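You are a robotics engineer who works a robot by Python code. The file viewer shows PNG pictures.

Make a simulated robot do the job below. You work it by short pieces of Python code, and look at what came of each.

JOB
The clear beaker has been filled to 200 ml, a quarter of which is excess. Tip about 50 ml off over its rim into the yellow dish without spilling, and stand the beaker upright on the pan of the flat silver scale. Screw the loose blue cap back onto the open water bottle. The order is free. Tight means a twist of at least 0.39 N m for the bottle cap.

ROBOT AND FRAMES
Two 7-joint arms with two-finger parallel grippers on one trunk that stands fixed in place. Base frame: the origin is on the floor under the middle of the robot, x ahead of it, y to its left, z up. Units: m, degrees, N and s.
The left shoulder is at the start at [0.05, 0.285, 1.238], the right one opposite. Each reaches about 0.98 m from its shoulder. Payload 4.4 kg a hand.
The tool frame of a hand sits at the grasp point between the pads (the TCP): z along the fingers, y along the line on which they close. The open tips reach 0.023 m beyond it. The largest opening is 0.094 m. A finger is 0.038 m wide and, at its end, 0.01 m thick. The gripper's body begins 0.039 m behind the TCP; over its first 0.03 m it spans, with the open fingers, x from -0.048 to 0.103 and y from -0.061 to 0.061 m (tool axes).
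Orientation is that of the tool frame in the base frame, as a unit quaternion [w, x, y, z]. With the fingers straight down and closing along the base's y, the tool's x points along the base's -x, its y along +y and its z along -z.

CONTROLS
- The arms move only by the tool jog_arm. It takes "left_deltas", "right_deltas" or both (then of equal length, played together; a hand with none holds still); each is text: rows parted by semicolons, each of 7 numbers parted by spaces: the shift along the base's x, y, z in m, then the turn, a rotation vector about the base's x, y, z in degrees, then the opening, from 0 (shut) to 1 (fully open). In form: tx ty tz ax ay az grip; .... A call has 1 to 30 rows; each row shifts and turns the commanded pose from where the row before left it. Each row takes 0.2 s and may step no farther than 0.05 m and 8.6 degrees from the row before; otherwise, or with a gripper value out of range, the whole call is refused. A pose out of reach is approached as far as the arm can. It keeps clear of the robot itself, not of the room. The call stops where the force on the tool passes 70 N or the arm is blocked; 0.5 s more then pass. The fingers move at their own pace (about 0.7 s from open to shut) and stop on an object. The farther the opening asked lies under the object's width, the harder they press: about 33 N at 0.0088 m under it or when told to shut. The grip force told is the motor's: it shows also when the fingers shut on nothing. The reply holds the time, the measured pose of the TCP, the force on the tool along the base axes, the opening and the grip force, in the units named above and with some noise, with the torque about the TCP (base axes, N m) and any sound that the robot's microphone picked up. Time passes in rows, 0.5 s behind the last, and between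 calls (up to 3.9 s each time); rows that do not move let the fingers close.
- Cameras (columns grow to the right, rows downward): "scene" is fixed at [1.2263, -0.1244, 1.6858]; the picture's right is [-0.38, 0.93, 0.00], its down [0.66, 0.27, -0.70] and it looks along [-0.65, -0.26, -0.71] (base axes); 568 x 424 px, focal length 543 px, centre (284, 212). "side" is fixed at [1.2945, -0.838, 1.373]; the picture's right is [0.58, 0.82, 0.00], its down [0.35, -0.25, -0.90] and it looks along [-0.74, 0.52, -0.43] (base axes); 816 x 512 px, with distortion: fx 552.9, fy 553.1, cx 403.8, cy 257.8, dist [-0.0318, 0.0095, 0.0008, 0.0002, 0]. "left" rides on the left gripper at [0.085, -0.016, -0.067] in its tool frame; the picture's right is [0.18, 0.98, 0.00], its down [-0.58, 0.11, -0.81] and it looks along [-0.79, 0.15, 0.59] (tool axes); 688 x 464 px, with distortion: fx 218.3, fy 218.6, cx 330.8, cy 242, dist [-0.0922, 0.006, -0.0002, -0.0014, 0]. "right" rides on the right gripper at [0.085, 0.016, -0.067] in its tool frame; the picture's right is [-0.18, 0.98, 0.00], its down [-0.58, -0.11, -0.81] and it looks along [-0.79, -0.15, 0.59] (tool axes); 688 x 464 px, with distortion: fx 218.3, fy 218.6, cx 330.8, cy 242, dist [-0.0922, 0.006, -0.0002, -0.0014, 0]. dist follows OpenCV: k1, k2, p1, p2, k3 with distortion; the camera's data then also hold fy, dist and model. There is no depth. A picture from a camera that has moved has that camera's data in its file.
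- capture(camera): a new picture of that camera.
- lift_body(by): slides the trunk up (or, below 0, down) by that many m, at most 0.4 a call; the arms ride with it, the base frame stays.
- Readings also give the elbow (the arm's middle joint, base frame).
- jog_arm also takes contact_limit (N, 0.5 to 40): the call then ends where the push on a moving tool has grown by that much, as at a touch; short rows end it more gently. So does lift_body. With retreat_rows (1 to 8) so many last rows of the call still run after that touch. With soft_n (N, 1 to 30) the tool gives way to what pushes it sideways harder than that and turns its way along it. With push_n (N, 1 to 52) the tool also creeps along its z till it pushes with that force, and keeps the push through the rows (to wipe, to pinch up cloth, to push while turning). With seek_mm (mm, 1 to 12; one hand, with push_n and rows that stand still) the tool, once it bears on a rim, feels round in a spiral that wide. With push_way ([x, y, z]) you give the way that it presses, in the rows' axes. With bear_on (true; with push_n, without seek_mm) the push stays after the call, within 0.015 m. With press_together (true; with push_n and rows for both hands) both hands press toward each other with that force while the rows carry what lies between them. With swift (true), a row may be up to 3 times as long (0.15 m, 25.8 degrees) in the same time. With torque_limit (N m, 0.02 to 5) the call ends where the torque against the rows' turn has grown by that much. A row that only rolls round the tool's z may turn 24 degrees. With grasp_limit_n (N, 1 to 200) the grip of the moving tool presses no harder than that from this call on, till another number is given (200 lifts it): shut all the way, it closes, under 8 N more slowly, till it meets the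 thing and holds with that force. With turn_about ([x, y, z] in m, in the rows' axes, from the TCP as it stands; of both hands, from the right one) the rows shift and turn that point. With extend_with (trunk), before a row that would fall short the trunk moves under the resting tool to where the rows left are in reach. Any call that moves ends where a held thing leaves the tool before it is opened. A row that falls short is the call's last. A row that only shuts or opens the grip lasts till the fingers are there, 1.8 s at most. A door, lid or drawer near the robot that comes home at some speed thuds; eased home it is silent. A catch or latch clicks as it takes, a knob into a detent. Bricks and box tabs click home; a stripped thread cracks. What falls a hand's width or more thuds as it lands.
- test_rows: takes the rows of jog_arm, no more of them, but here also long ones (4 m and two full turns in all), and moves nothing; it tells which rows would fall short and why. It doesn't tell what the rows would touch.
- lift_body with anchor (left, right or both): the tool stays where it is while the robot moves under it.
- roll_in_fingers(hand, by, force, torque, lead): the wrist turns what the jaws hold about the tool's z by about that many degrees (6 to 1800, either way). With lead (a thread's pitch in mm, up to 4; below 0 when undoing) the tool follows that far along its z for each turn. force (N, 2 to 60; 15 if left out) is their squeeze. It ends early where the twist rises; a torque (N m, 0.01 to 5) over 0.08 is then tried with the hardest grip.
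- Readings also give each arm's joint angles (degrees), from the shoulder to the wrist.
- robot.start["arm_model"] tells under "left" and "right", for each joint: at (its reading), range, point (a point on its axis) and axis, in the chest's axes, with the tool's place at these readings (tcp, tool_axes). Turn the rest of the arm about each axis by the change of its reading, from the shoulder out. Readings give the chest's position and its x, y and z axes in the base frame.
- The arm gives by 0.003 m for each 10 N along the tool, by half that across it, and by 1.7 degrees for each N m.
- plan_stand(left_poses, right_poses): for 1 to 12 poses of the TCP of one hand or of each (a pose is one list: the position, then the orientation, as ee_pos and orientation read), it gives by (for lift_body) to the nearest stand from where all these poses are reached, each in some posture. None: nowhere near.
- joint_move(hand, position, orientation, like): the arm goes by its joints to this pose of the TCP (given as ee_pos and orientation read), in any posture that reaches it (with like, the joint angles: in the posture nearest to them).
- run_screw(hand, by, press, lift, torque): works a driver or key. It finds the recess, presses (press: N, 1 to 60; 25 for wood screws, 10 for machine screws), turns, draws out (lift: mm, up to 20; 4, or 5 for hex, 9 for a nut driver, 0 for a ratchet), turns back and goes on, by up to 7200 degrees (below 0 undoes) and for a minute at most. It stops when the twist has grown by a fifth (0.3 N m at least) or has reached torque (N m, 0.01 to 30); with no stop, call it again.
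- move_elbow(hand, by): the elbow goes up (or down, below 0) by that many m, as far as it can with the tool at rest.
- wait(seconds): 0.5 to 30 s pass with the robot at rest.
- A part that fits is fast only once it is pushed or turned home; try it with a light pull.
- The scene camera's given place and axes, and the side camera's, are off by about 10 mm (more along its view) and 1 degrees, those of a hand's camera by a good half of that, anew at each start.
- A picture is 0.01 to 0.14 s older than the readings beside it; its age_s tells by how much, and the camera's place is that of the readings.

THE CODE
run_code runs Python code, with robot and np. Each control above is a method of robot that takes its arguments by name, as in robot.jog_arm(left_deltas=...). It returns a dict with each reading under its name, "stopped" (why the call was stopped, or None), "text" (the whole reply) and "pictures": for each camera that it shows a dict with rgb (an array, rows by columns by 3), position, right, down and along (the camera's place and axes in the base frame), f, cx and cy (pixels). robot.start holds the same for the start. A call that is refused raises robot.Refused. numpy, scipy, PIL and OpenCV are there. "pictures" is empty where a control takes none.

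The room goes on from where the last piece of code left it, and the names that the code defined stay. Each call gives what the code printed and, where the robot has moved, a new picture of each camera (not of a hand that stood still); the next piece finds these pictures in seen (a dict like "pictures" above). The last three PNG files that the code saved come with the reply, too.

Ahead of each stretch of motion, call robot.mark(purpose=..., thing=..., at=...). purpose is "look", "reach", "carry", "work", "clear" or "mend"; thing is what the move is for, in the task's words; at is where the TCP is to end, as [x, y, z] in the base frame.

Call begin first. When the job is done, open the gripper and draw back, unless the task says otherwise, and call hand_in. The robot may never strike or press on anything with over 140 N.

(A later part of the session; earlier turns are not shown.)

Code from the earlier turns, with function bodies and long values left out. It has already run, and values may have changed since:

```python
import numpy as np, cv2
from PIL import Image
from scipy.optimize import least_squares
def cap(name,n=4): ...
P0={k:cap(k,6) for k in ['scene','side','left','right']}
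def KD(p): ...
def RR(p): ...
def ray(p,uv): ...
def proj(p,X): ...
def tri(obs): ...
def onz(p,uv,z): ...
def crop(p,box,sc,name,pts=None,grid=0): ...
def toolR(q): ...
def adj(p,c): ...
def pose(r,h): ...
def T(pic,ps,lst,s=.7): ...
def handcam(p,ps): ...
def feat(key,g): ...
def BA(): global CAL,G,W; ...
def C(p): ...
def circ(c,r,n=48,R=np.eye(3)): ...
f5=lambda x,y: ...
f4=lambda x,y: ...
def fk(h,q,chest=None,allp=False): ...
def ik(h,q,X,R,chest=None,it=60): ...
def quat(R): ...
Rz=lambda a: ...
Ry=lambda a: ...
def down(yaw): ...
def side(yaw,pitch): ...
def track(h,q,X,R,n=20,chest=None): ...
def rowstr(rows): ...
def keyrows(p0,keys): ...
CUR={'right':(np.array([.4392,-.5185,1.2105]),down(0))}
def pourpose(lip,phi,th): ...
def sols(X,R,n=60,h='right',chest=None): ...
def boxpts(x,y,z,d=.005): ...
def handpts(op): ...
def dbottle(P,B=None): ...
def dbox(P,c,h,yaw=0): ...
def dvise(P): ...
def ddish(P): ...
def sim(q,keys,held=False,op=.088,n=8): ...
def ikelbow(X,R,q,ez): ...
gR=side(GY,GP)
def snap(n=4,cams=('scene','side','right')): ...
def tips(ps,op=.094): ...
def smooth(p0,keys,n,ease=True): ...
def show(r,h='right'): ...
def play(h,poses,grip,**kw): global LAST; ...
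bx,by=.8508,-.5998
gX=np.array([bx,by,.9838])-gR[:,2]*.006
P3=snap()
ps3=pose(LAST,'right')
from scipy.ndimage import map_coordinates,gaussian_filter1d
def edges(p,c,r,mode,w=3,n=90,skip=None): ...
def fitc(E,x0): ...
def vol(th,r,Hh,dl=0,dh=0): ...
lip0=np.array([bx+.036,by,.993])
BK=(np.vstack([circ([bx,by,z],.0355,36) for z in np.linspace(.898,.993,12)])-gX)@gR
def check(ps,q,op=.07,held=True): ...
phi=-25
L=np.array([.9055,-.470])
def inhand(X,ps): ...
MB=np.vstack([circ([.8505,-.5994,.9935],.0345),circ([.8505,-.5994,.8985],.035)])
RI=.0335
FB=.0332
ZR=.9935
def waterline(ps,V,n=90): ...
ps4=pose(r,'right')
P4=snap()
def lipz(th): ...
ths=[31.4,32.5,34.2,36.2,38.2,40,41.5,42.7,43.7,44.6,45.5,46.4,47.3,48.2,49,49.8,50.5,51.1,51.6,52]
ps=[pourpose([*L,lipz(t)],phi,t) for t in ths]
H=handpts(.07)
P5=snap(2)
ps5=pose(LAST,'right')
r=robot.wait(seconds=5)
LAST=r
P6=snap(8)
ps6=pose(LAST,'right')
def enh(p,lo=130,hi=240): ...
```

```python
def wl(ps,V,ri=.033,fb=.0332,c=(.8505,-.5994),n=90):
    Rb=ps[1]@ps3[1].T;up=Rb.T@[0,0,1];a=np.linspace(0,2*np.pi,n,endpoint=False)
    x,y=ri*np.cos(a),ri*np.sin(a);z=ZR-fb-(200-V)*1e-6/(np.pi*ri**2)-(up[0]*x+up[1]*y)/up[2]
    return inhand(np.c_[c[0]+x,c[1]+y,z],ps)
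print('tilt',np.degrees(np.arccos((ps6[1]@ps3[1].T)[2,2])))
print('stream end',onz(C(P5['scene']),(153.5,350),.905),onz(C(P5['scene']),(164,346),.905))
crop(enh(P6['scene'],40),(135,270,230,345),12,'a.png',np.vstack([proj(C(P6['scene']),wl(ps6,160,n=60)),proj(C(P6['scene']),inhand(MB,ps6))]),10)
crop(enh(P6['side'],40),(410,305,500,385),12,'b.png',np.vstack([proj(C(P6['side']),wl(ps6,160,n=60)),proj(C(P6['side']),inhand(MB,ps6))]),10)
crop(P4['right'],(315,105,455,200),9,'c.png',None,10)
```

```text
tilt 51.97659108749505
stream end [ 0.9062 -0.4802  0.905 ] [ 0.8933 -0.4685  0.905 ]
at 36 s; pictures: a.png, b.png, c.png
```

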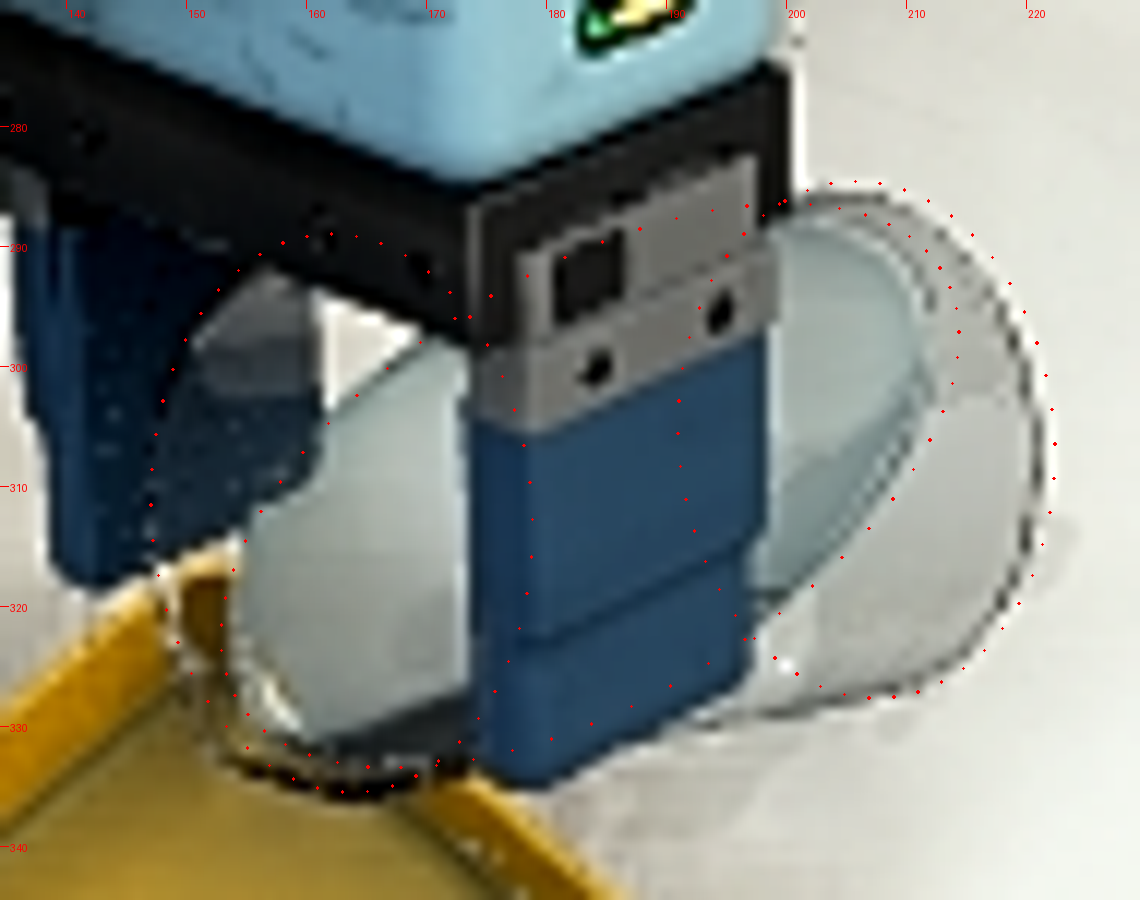

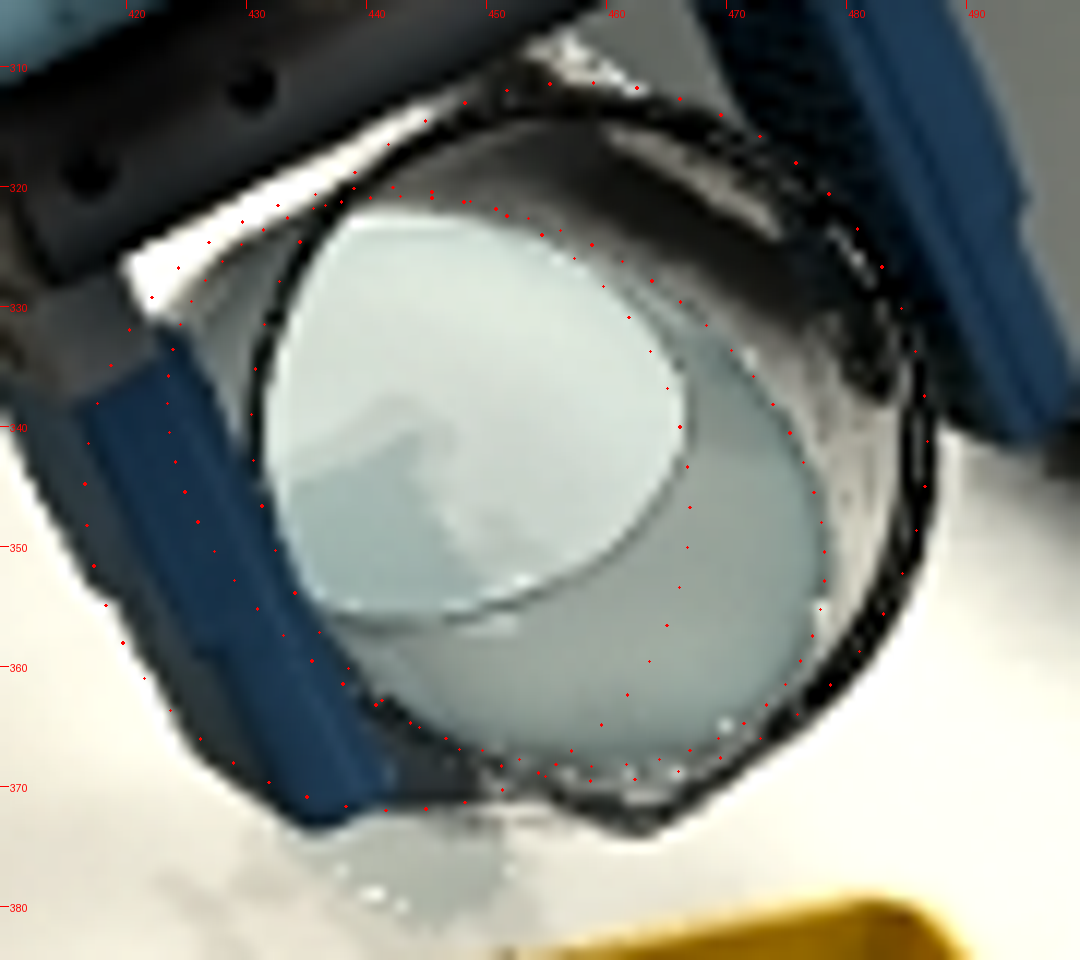

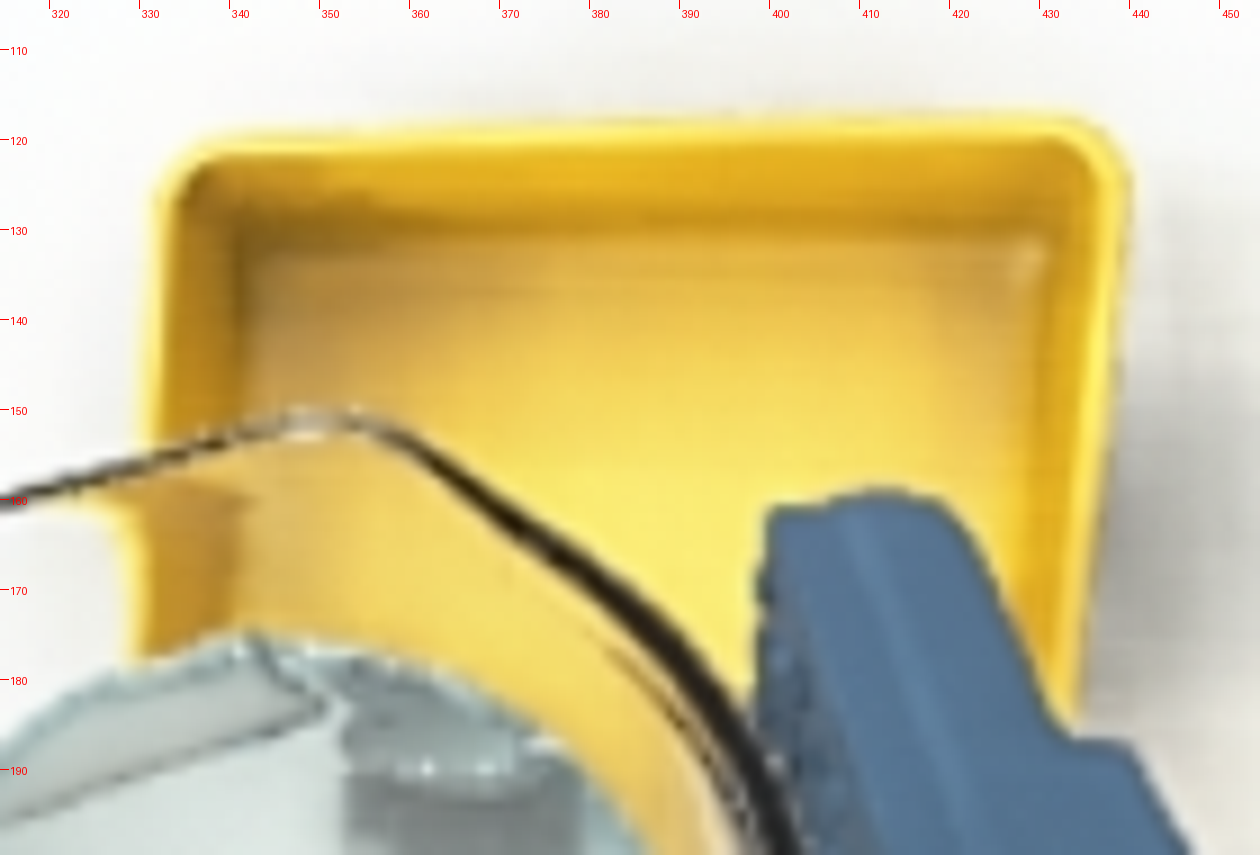

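```python
def edgesX(p,X,w=4,ok=None):
    q=C(p);im=p['rgb'].astype(float);g=im[...,0]-.7*im[...,2]
    U=proj(q,X);Tn=np.roll(U,-1,0)-np.roll(U,1,0);N=np.c_[Tn[:,1],-Tn[:,0]];N/=np.linalg.norm(N,axis=1)[:,None]
    N*=np.sign(((U-U.mean(0))*N).sum(1))[:,None];s=np.arange(-w,w+.01,.1);out=[]
    for u,nn in zip(U,N):
        if ok and not ok(u):continue
        Q=u+s[:,None]*nn;v=map_coordinates(g,[Q[:,1],Q[:,0]],order=3);d=np.gradient(gaussian_filter1d(v,4));k=d.argmax()
        if 3<k<len(s)-4:out.append(Q[k])
    return q,np.array(out)
def dist(q,U,X):
    Q=proj(q,X);n=len(Q);o=[]
    for u in U:
        k=np.argmin(((Q-u)**2).sum(1));t=Q[(k+1)%n]-Q[k-1];t/=np.linalg.norm(t);d=u-Q[k];o.append(d[0]*t[1]-d[1]*t[0])
    return np.array(o)
ok=lambda u:u[1]<240 or (u[0]<320 and u[1]<270)
E3=edgesX(P3['right'],wl(ps3,200,n=160),ok=ok);E4=edgesX(P4['right'],wl(ps4,200,n=160),ok=ok);E6=edgesX(P6['right'],wl(ps6,158,n=160),ok=ok)
f=lambda x:np.r_[dist(*E3,wl(ps3,200,x[0],x[1],x[2:4],360)),dist(*E4,wl(ps4,200,x[0],x[1],x[2:4],360))]
o=least_squares(f,[.033,.0332,.8505,-.5994],loss='cauchy',f_scale=.5,x_scale=.001);WP=o.x;print(WP,np.median(abs(o.fun)))
o=least_squares(lambda v:dist(*E6,wl(ps6,v[0],WP[0],WP[1],WP[2:4],360)),[160.],loss='cauchy',f_scale=.5);print('V',o.x,np.median(abs(o.fun)))
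o=least_squares(lambda x:np.r_[f(x),dist(*E6,wl(ps6,x[4]*1e3,x[0],x[1],x[2:4],360))],[*WP,.16],loss='cauchy',f_scale=.5,x_scale=.001);print('joint',o.x,np.median(abs(o.fun)))
# dish back wall, rectified
A,D=W['dA'].copy(),W['dD'].copy();nrm=np.array([np.cos(np.radians(-18)),np.sin(np.radians(-18)),0])
zs=np.arange(.93,.89,-.001)
for P in(P4,P6):
    pr_=[]
    for z in zs:
        X=A+np.linspace(.2,.8,40)[:,None]*(D-A)+nrm*.0005;X[:,2]=z;U=proj(C(P['side']),X)
        pr_.append([map_coordinates(P['side']['rgb'][...,c].astype(float),[U[:,1],U[:,0]],order=3).mean() for c in(0,2)])
    P['prof']=np.array(pr_)
print(np.c_[zs,P4['prof'].round(),P6['prof'].round()])
# top view of the dish rim
g=np.mgrid[0:700,0:700];X=np.c_[.985-g[0].ravel()*.0002,-.405-g[1].ravel()*.0002,np.full(490000,.924)]
ims=[]
for p in(P6['right'],P0['scene']):
    U=proj(C(p),X).reshape(700,700,2).astype(np.float32);ims.append(cv2.remap(p['rgb'],U[...,0],U[...,1],cv2.INTER_CUBIC))
Image.fromarray(np.hstack(ims)).save('a.png')
```

```text
[ 0.0262  0.0074  0.842  -0.6061] 0.3429104402139509
V [179.7819] 0.7596685633582405
joint [ 0.0847  0.2281  0.9139 -0.5472 -0.4804] 0.45509344628009
[[  0.93  240.    219.    216.    195.   ]
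 [  0.929 245.    212.    219.    188.   ]
 [  0.928 246.    193.    219.    170.   ]
 [  0.927 237.    155.    211.    138.   ]
 [  0.926 220.    111.    193.     98.   ]
 [  0.925 198.     68.    171.     60.   ]
 [  0.924 178.     37.    153.     34.   ]
 [  0.923 172.     27.    149.     26.   ]
 [  0.922 175.     29.    152.     29.   ]
 [  0.921 176.     31.    154.     31.   ]
 [  0.92  175.     30.    154.     30.   ]
 [  0.919 173.     29.    153.     29.   ]
 [  0.918 171.     29.    152.     29.   ]
 [  0.917 169.     28.    151.     29.   ]
 [  0.916 168.     28.    150.     30.   ]
 [  0.915 166.     28.    149.     29.   ]
 [  0.914 164.     27.    148.     29.   ]
 [  0.913 163.     27.    147.     31.   ]
 [  0.912 161.     26.    147.     32.   ]
 [  0.911 159.     26.    144.     34.   ]
 [  0.91  157.     26.    142.     37.   ]
 [  0.909 156.     25.    138.     43.   ]
 [  0.908 154.     24.    129.     46.   ]
 [  0.907 151.     23.    114.     44.   ]
 [  0.906 152.     25.    108.     46.   ]
 [  0.905 158.     31.    117.     59.   ]
 [  0.904 168.     42.    130.     71.   ]
 [  0.903 179.     52.    139.     76.   ]
 [  0.902 187.     59.    145.     77.   ]
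 [  0.901 192.     62.    149.     77.   ]
 [  0.9   196.     63.    152.     76.   ]
 [  0.899 199.     63.    152.     74.   ]
 [  0.898 199.     61.    152.     72.   ]
 [  0.897 198.     58.    152.     71.   ]
 [  0.896 196.     54.    152.     70.   ]
 [  0.895 195.     52.    153.     69.   ]
 [  0.894 195.     51.    153.     69.   ]
 [  0.893 195.     49.    155.     69.   ]
 [  0.892 196.     49.    157.     69.   ]
 [  0.891 198.     48.    159.     70.   ]
 [  0.89  199.     47.    161.     70.   ]]
at 36 s; pictures: a.png
```

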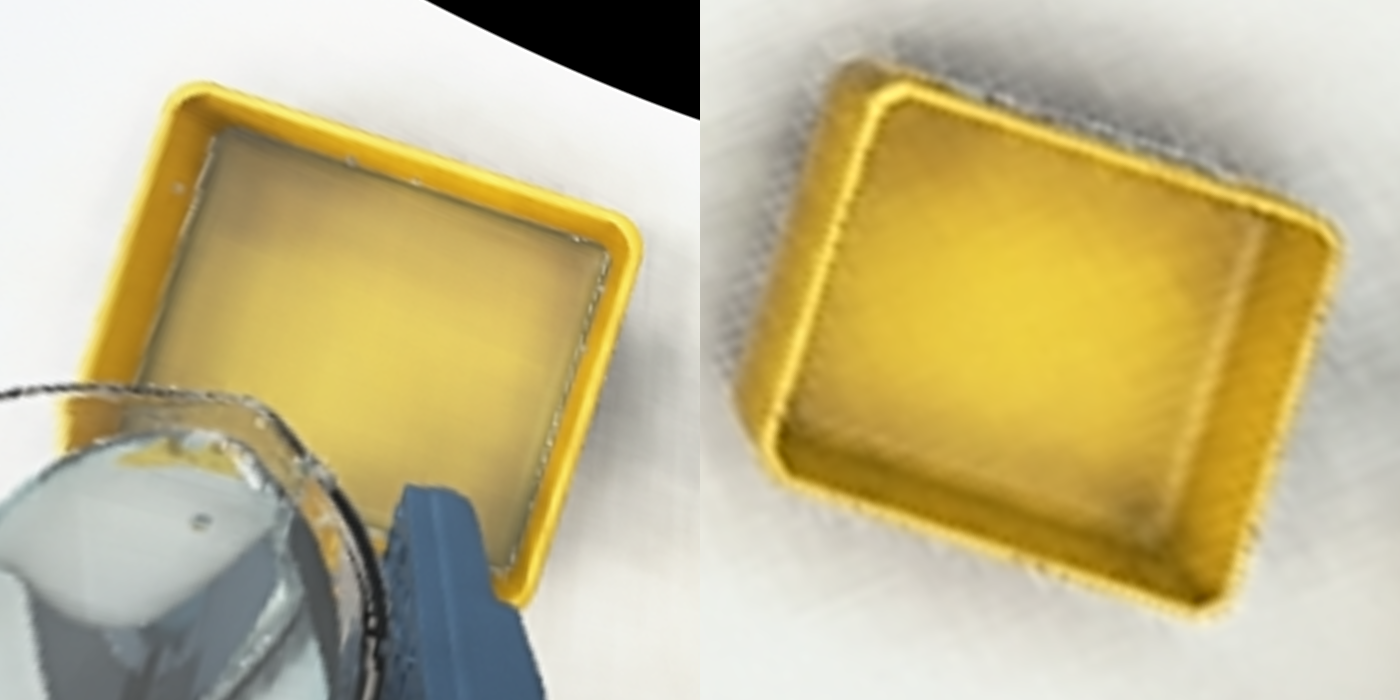

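```python
f2=lambda x:f(np.r_[.0333,x[:3]])
o=least_squares(f2,[.0332,.8505,-.5994],loss='cauchy',f_scale=.5,x_scale=.001);WP=np.r_[.0333,o.x];print(WP,np.median(abs(o.fun)))
o=least_squares(lambda v:dist(*E6,wl(ps6,v[0],WP[0],WP[1],WP[2:4],360)),[160.],loss='cauchy',f_scale=.5);print('V',o.x,np.median(abs(o.fun)))
for E,ps_,n in((E3,ps3,'P3'),(E4,ps4,'P4'),(E6,ps6,'P6')):
    o=least_squares(lambda v:dist(*E,wl(ps_,v[0],.0333,.0332,(.8505,-.5994),360)),[180.],loss='cauchy',f_scale=.5);print(n,'V',o.x,np.median(abs(o.fun)))
cD,cB=np.array([.8912,-.4190]),np.array([.9393,-.5315])
foot0=np.array([bx+.034,by,.8985])
def footpose(xy,z,phi,th):
    Rb=Rz(phi)@Ry(th);return np.array([*xy,z])+Rb@(gX-foot0),Rb@gR
def lipof(p):return p[0]+p[1]@gR.T@(lip0-gX)
u=(cB-cD)/np.linalg.norm(cB-cD);F=cD+u*.017;print(F,np.degrees(np.arctan2(u[1],u[0])))
PH=-67
keys=[pourpose([*L,.999],-28,46),footpose(F,.932,PH,47),footpose(F,.930,PH,52),footpose(F,.930,PH,55.5)]
for k in keys:print('lip',lipof(k),'wrist dist',np.linalg.norm(k[0]-.162*k[1][:,2]-[.05,-.285,1.238]))
ps=smooth(CUR['right'],keys,20);check(ps,LAST['right_joint angles'])
print(robot.test_rows(right_deltas=rowstr(keyrows(CUR['right'],[(x,R,0) for x,R in ps])))['text'])
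```

```text
[ 0.0333  0.0342  0.8508 -0.5989] 0.3429080092299142
V [158.6097] 0.7596641645772305
P3 V [199.2014] 0.5150130930289916
P4 V [197.9976] 0.3953399811073651
P6 V [156.9828] 0.8591982470789212
[ 0.8979 -0.4346] -66.85060095699808
lip [ 0.9055 -0.47    0.999 ] wrist dist 0.762731225924654
lip [ 0.9254 -0.4995  0.995 ] wrist dist 0.7971725203730735
lip [ 0.9275 -0.5043  0.9866] wrist dist 0.8080648456501401
lip [ 0.9288 -0.5074  0.9819] wrist dist 0.8158788282773501
[ 0.876 -0.458  0.997] step 1 0.3 tilt 52 [  71.   32.  -57.   40. -107.   63.   16.] [31. 27. 52. 44. 65. 13. 13.]
[ 0.875 -0.458  1.001] step 4 1.0 tilt 51 [  71.   33.  -57.   42. -108.   63.   17.] [32. 30. 53. 45. 67. 16. 16.]
[ 0.875 -0.457  1.008] step 7 1.6 tilt 49 [  71.   34.  -58.   44. -109.   62.   19.] [31. 35. 56. 46. 71. 20. 22.]
[ 0.874 -0.456  1.017] step 9 2.0 tilt 47 [  71.   35.  -58.   47. -111.   61.   21.] [29. 41. 61. 47. 76. 25. 30.]
[ 0.874 -0.456  1.023] step 6 1.7 tilt 46 [  71.   35.  -58.   49. -112.   60.   24.] [28. 46. 65. 49. 79. 28. 35.]
[ 0.875 -0.456  1.023] step 1 1.8 tilt 46 [  71.   35.  -59.   49. -113.   60.   26.] [28. 47. 65. 51. 79. 28. 35.]
[ 0.876 -0.456  1.023] step 2 3.2 tilt 46 [  71.   35.  -59.   49. -116.   60.   31.] [29. 48. 64. 55. 79. 26. 35.]
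[ 0.879 -0.457  1.023] step 3 4.6 tilt 46 [  72.   35.  -60.   49. -118.   60.   37.] [32. 50. 63. 61. 77. 23. 35.]
[ 0.884 -0.458  1.023] step 4 5.6 tilt 46 [  72.   34.  -61.   48. -122.   60.   43.] [37. 53. 61. 69. 76. 18. 35.]
[ 0.889 -0.459  1.023] step 5 6.1 tilt 46 [  73.   32.  -62.   46. -125.   61.   50.] [45. 56. 60. 77. 74. 11. 35.]
[ 0.894 -0.461  1.022] step 6 5.9 tilt 46 [  74.   31.  -63.   44. -128.   61.   57.] [54. 59. 58. 85. 72.  6. 34.]
[ 0.899 -0.463  1.022] step 6 5.2 tilt 46 [  75.   29.  -63.   41. -131.   62.   61.] [62. 63. 57. 91. 70.  5. 34.]
[ 0.904 -0.465  1.021] step 5 3.9 tilt 47 [  76.   27.  -64.   38. -132.   62.   65.] [67. 65. 55. 96. 67.  5. 34.]
[ 0.908 -0.467  1.021] step 4 2.3 tilt 47 [  76.   26.  -64.   35. -133.   63.   66.] [70. 67. 54. 99. 65.  4. 33.]
[ 0.91  -0.469  1.02 ] step 3 0.8 tilt 47 [  77.   25.  -64.   33. -132.   62.   65.] [ 72.  67.  52. 101.  63.   4.  33.]
[ 0.912 -0.473  1.017] step 5 2.5 tilt 49 [  77.   24.  -63.   29. -130.   62.   63.] [ 71.  65.  47. 101.  58.   2.  31.]
[ 0.913 -0.476  1.014] step 5 2.7 tilt 52 [  78.   22.  -61.   25. -128.   62.   60.] [ 70.  62.  42. 101.  54.   1.  30.]
[ 0.914 -0.479  1.013] step 3 1.8 tilt 54 [  79.   21.  -60.   21. -126.   62.   57.] [ 69.  62.  39. 101.  51.   1.  30.]
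[ 0.915 -0.48   1.012] step 2 1.1 tilt 55 [  79.   20.  -59.   19. -125.   61.   55.] [ 69.  62.  37. 101.  50.   1.  30.]
[ 0.915 -0.481  1.012] step 1 0.4 tilt 56 [  80.   20.  -59.   17. -125.   61.   55.] [ 69.  62.  37. 101.  49.   1.  30.]
every row is in reach
at 36 s; pictures: scene, side
```

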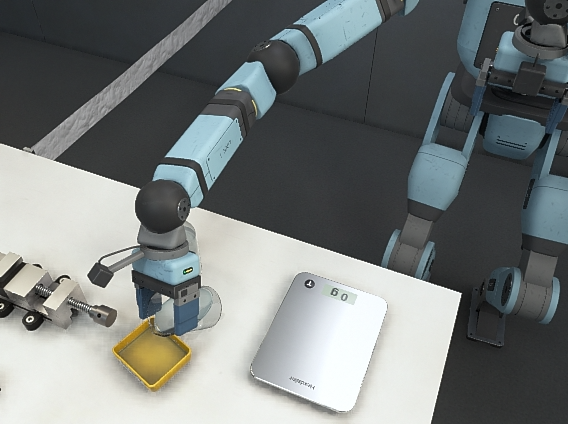

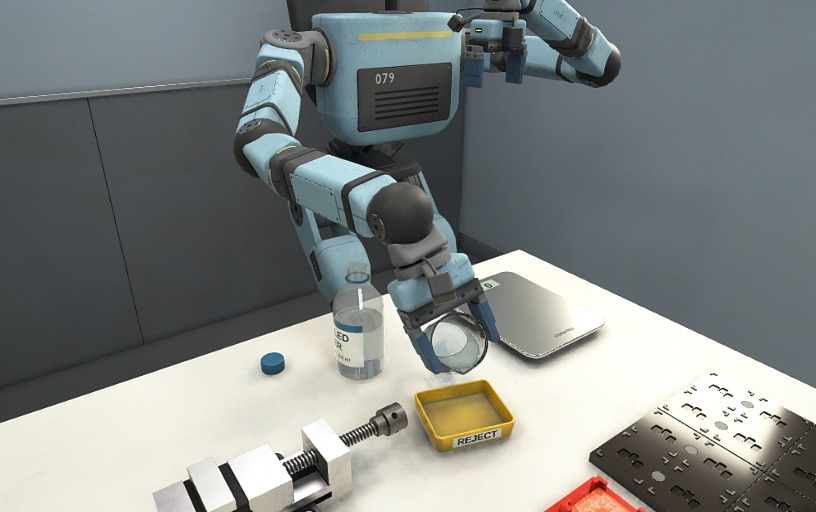

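```python
keys=[pourpose([*L,1.001],-32,46),footpose(F,.934,PH+3,47),footpose(F,.9325,PH,49.5)]
ps=smooth(CUR['right'],keys,18)
print(min(ddish(BK@R.T+x) for x,R in ps),[round(float(np.degrees(np.arccos((R@gR.T)[2,2]))),1) for x,R in ps])
robot.mark(purpose='mend',thing='clear beaker',at=list(map(float,ps[-1][0])))
r=play('right',ps+[ps[-1]]*2,0)
r=robot.wait(seconds=4);show(r);LAST=r
P7=snap(4);ps7=pose(LAST,'right');P7['right']=handcam(P7['right'],ps7)
def volfit(P,ps,V0):
    for _ in range(2):
        E=edgesX(P['right'],wl(ps,V0,WP[0],WP[1],WP[2:4],160),ok=ok)
        o=least_squares(lambda v:dist(*E,wl(ps,v[0],WP[0],WP[1],WP[2:4],360)),[float(V0)],loss='cauchy',f_scale=.5);V0=o.x[0]
    print('tilt',np.degrees(np.arccos((ps[1]@ps3[1].T)[2,2])),'V',V0,np.median(abs(o.fun)),'lip, foot',inhand([[.8875,-.5994,.9935],[.8845,-.5994,.8985]],ps));return V0
V=volfit(P7,ps7,160)
crop(enh(P7['side'],40),(390,290,550,460),6,'a.png',None,10)
crop(enh(P7['scene'],40),(90,270,240,400),7,'b.png',None,10)
crop(P7['right'],(250,60,480,290),5,'c.png',proj(C(P7['right']),wl(ps7,V,WP[0],WP[1],WP[2:4])),10)
```

```text
0.004034667027434614 [51.7, 50.9, 49.6, 48.0, 46.6, 46.0, 45.9, 45.9, 46.0, 46.1, 46.2, 46.4, 46.6, 46.8, 47.1, 48.2, 49.2, 49.5]
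t 40.3 stopped None
right_ee_pos: [0.9118, -0.4717, 1.0204]
right_orientation: [-0.021, 0.847, -0.456, 0.274]
right_contact_force: [-0.1, 0.9, -2.2]
right_mean force: [0.18, 0.18, -2.69]
right_wrist_torque: [-0.09, -0.02, 0.03]
right_opening: 0.0701
right_finger_force: 23.8
right_joint angles: [77.4, 24.4, -63.4, 30.6, -129.8, 62.5, 63.8]
right_elbow: [0.434, -0.444, 1.1623]
right joints allow a turn about the tool's z of: [110.0, -240.0]
chest position: [-0.0002, 0.0008, 1.2378]
err mm [0.1014 1.0345 1.5537] deg [ 0.022  -0.0104 -0.1896]
t 44.7 stopped None
right_ee_pos: [0.9117, -0.4718, 1.0203]
right_orientation: [-0.021, 0.847, -0.456, 0.274]
right_contact_force: [0.1, 0.5, -2.5]
right_mean force: [-0.16, 0.05, -2.51]
right_wrist_torque: [-0.12, -0.01, 0.0]
right_opening: 0.0701
right_finger_force: 23.9
right_joint angles: [77.4, 24.5, -63.5, 30.6, -129.8, 62.5, 63.8]
right_elbow: [0.434, -0.444, 1.1623]
chest position: [-0.0002, 0.0007, 1.2378]
tilt 49.25133949424668 V 159.0139215190702 1.0739048943209752 lip, foot [[ 0.9268 -0.5014  0.9922]
 [ 0.8979 -0.4334  0.9325]]
at 45 s; pictures: scene, right, side, a.png, b.png, c.png
```

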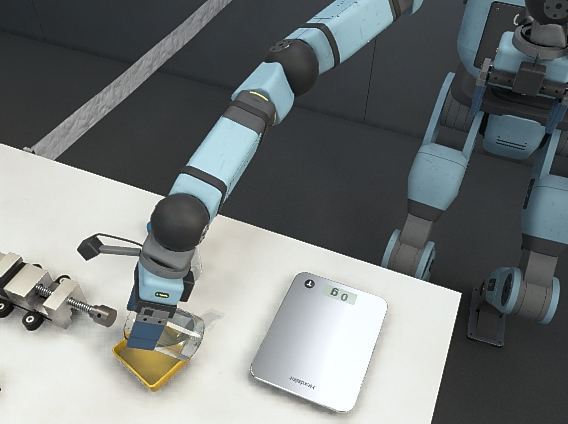

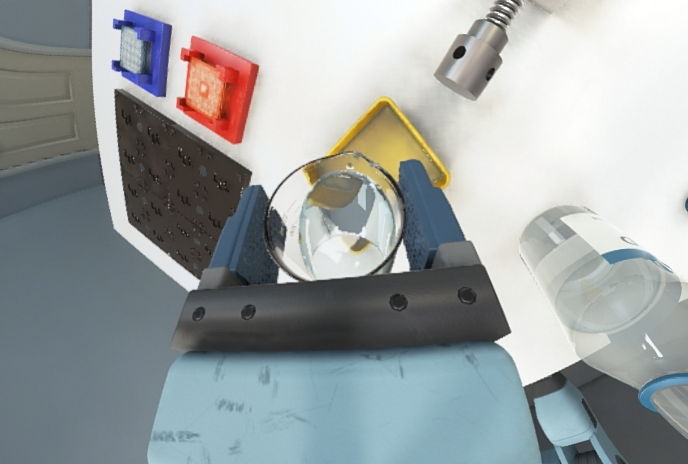

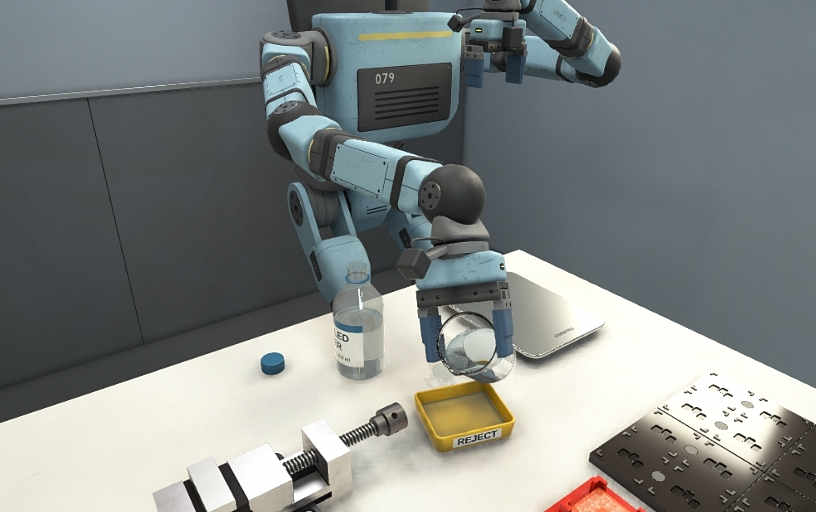

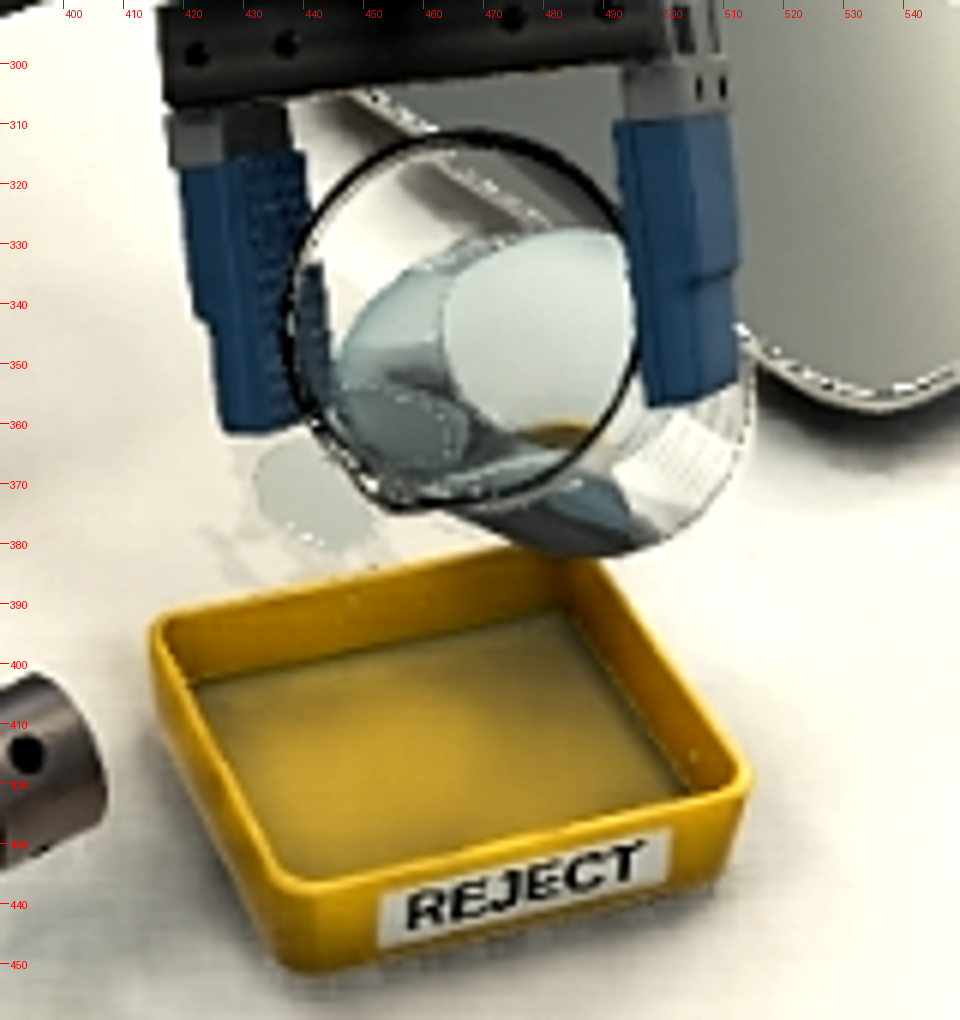

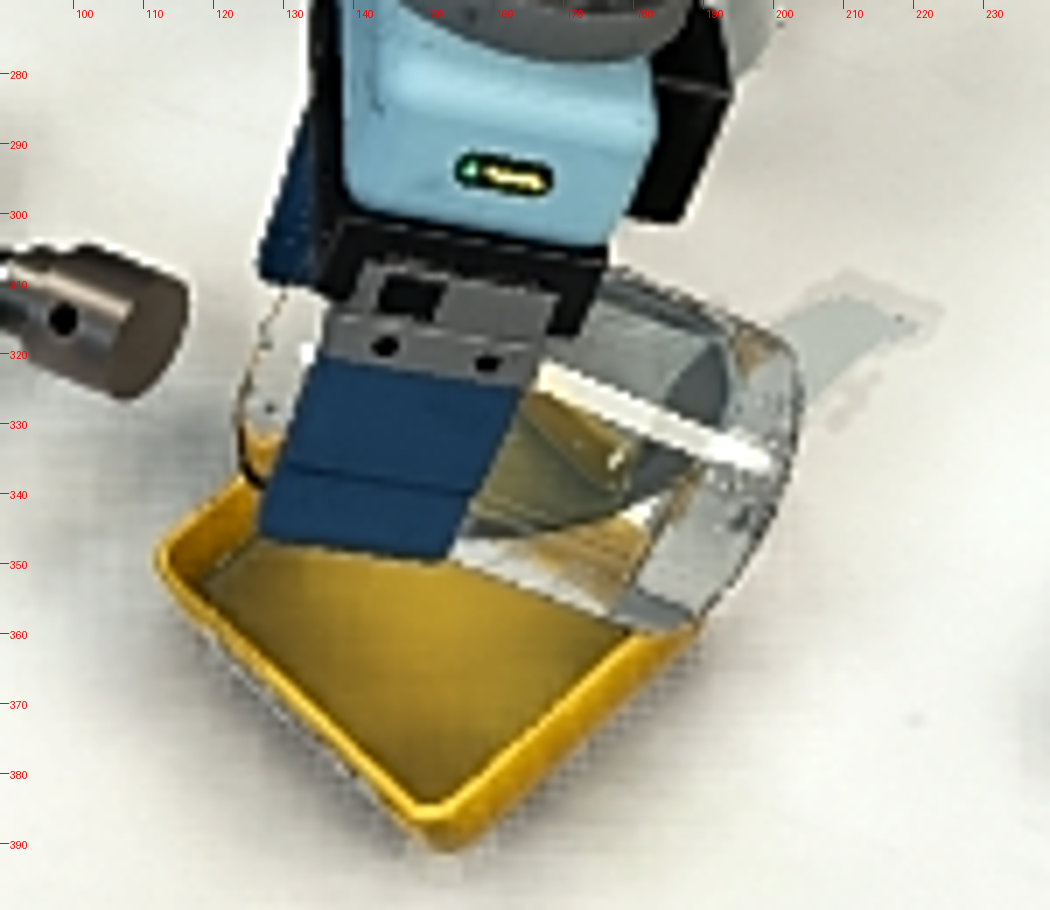

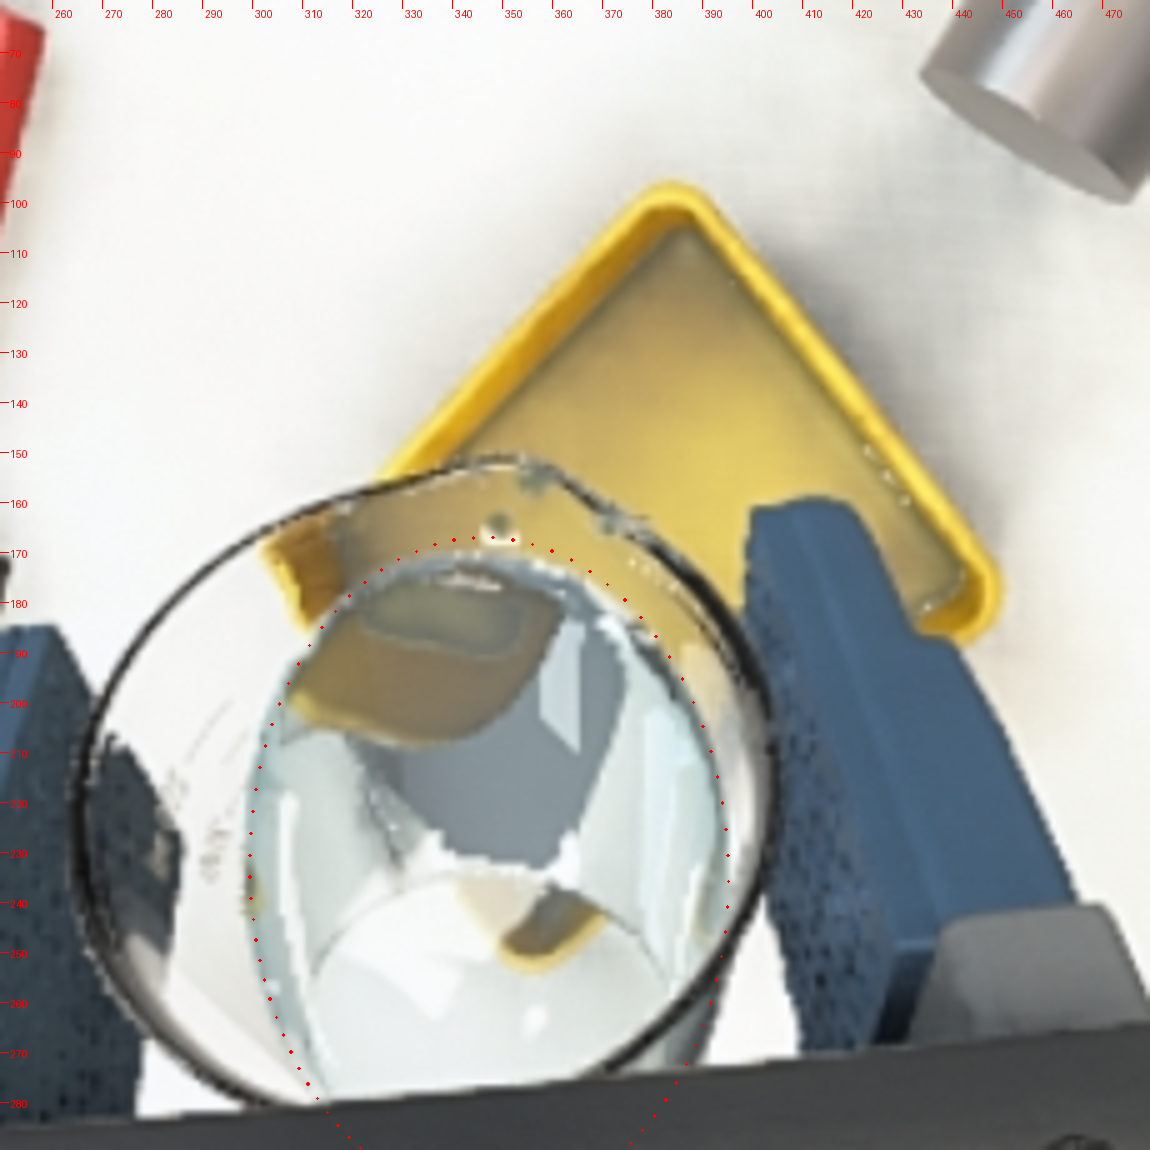

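```python
F2=F+[0,-.001]
ths=[49.7,50.1,50.6,51.1,51.6,52.0,52.35,52.7,53.0,53.3,53.55,53.75,53.9]
ps=[footpose(F+(F2-F)*min(1,(i+1)/4),.9325-.0015*min(1,(i+1)/4),PH,t) for i,t in enumerate(ths)]
robot.mark(purpose='work',thing='clear beaker',at=list(map(float,ps[-1][0])))
r=play('right',ps+[ps[-1]]*2,0)
P8=snap(1)
r=robot.wait(seconds=4);show(r);LAST=r
P9=snap(4);ps9=pose(LAST,'right');P9['right']=handcam(P9['right'],ps9)
V=volfit(P9,ps9,150)
def prof_(P):
    o=[]
    for z in zs:
        X=A+np.linspace(.2,.8,40)[:,None]*(D-A)+nrm*.0005;X[:,2]=z;U=proj(C(P['side']),X)
        o.append(map_coordinates(P['side']['rgb'][...,0].astype(float),[U[:,1],U[:,0]],order=3).mean())
    return np.array(o)
zs=np.arange(.914,.902,-.0001)
print([zs[prof_(P).argmin()].round(4) for P in(P6,P7,P9)])
crop(enh(P8['side'],40),(390,290,550,460),6,'a.png',None,10)
crop(enh(P9['side'],40),(390,290,550,460),6,'b.png',None,10)
crop(P9['right'],(250,60,480,290),5,'c.png',proj(C(P9['right']),wl(ps9,V,WP[0],WP[1],WP[2:4])),10)
```

```text
t 47.8 stopped None
right_ee_pos: [0.914, -0.4793, 1.016]
right_orientation: [-0.043, 0.849, -0.465, 0.246]
right_contact_force: [0.3, 0.1, -2.9]
right_mean force: [0.05, -0.35, -2.83]
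right_wrist_torque: [-0.11, 0.01, 0.02]
right_opening: 0.0701
right_finger_force: 23.8
right_joint angles: [78.8, 21.6, -61.2, 22.4, -125.9, 62.0, 57.9]
right_elbow: [0.4419, -0.4236, 1.1716]
right joints allow a turn about the tool's z of: [110.0, -230.0]
chest position: [-0.0003, 0.0006, 1.2378]
err mm [-0.2403  0.4225  2.0132] deg [-0.1574 -0.0634 -0.201 ]
t 54.5 stopped None
right_ee_pos: [0.914, -0.4792, 1.016]
right_orientation: [-0.043, 0.849, -0.465, 0.246]
right_contact_force: [-0.4, 0.2, -2.3]
right_mean force: [-0.11, 0.0, -2.54]
right_wrist_torque: [-0.07, -0.03, 0.0]
right_opening: 0.0701
right_finger_force: 24.2
right_joint angles: [78.8, 21.6, -61.1, 22.4, -125.9, 62.0, 57.9]
right_elbow: [0.4408, -0.4219, 1.171]
chest position: [-0.0002, 0.0007, 1.2378]
tilt 53.46548888575665 V 147.77664526009414 0.6985405000936735 lip, foot [[ 0.9283 -0.5068  0.9856]
 [ 0.8977 -0.4349  0.9314]]
[np.float64(0.9061), np.float64(0.9062), np.float64(0.907)]
at 54 s; pictures: scene, right, side, a.png, b.png, c.png
```

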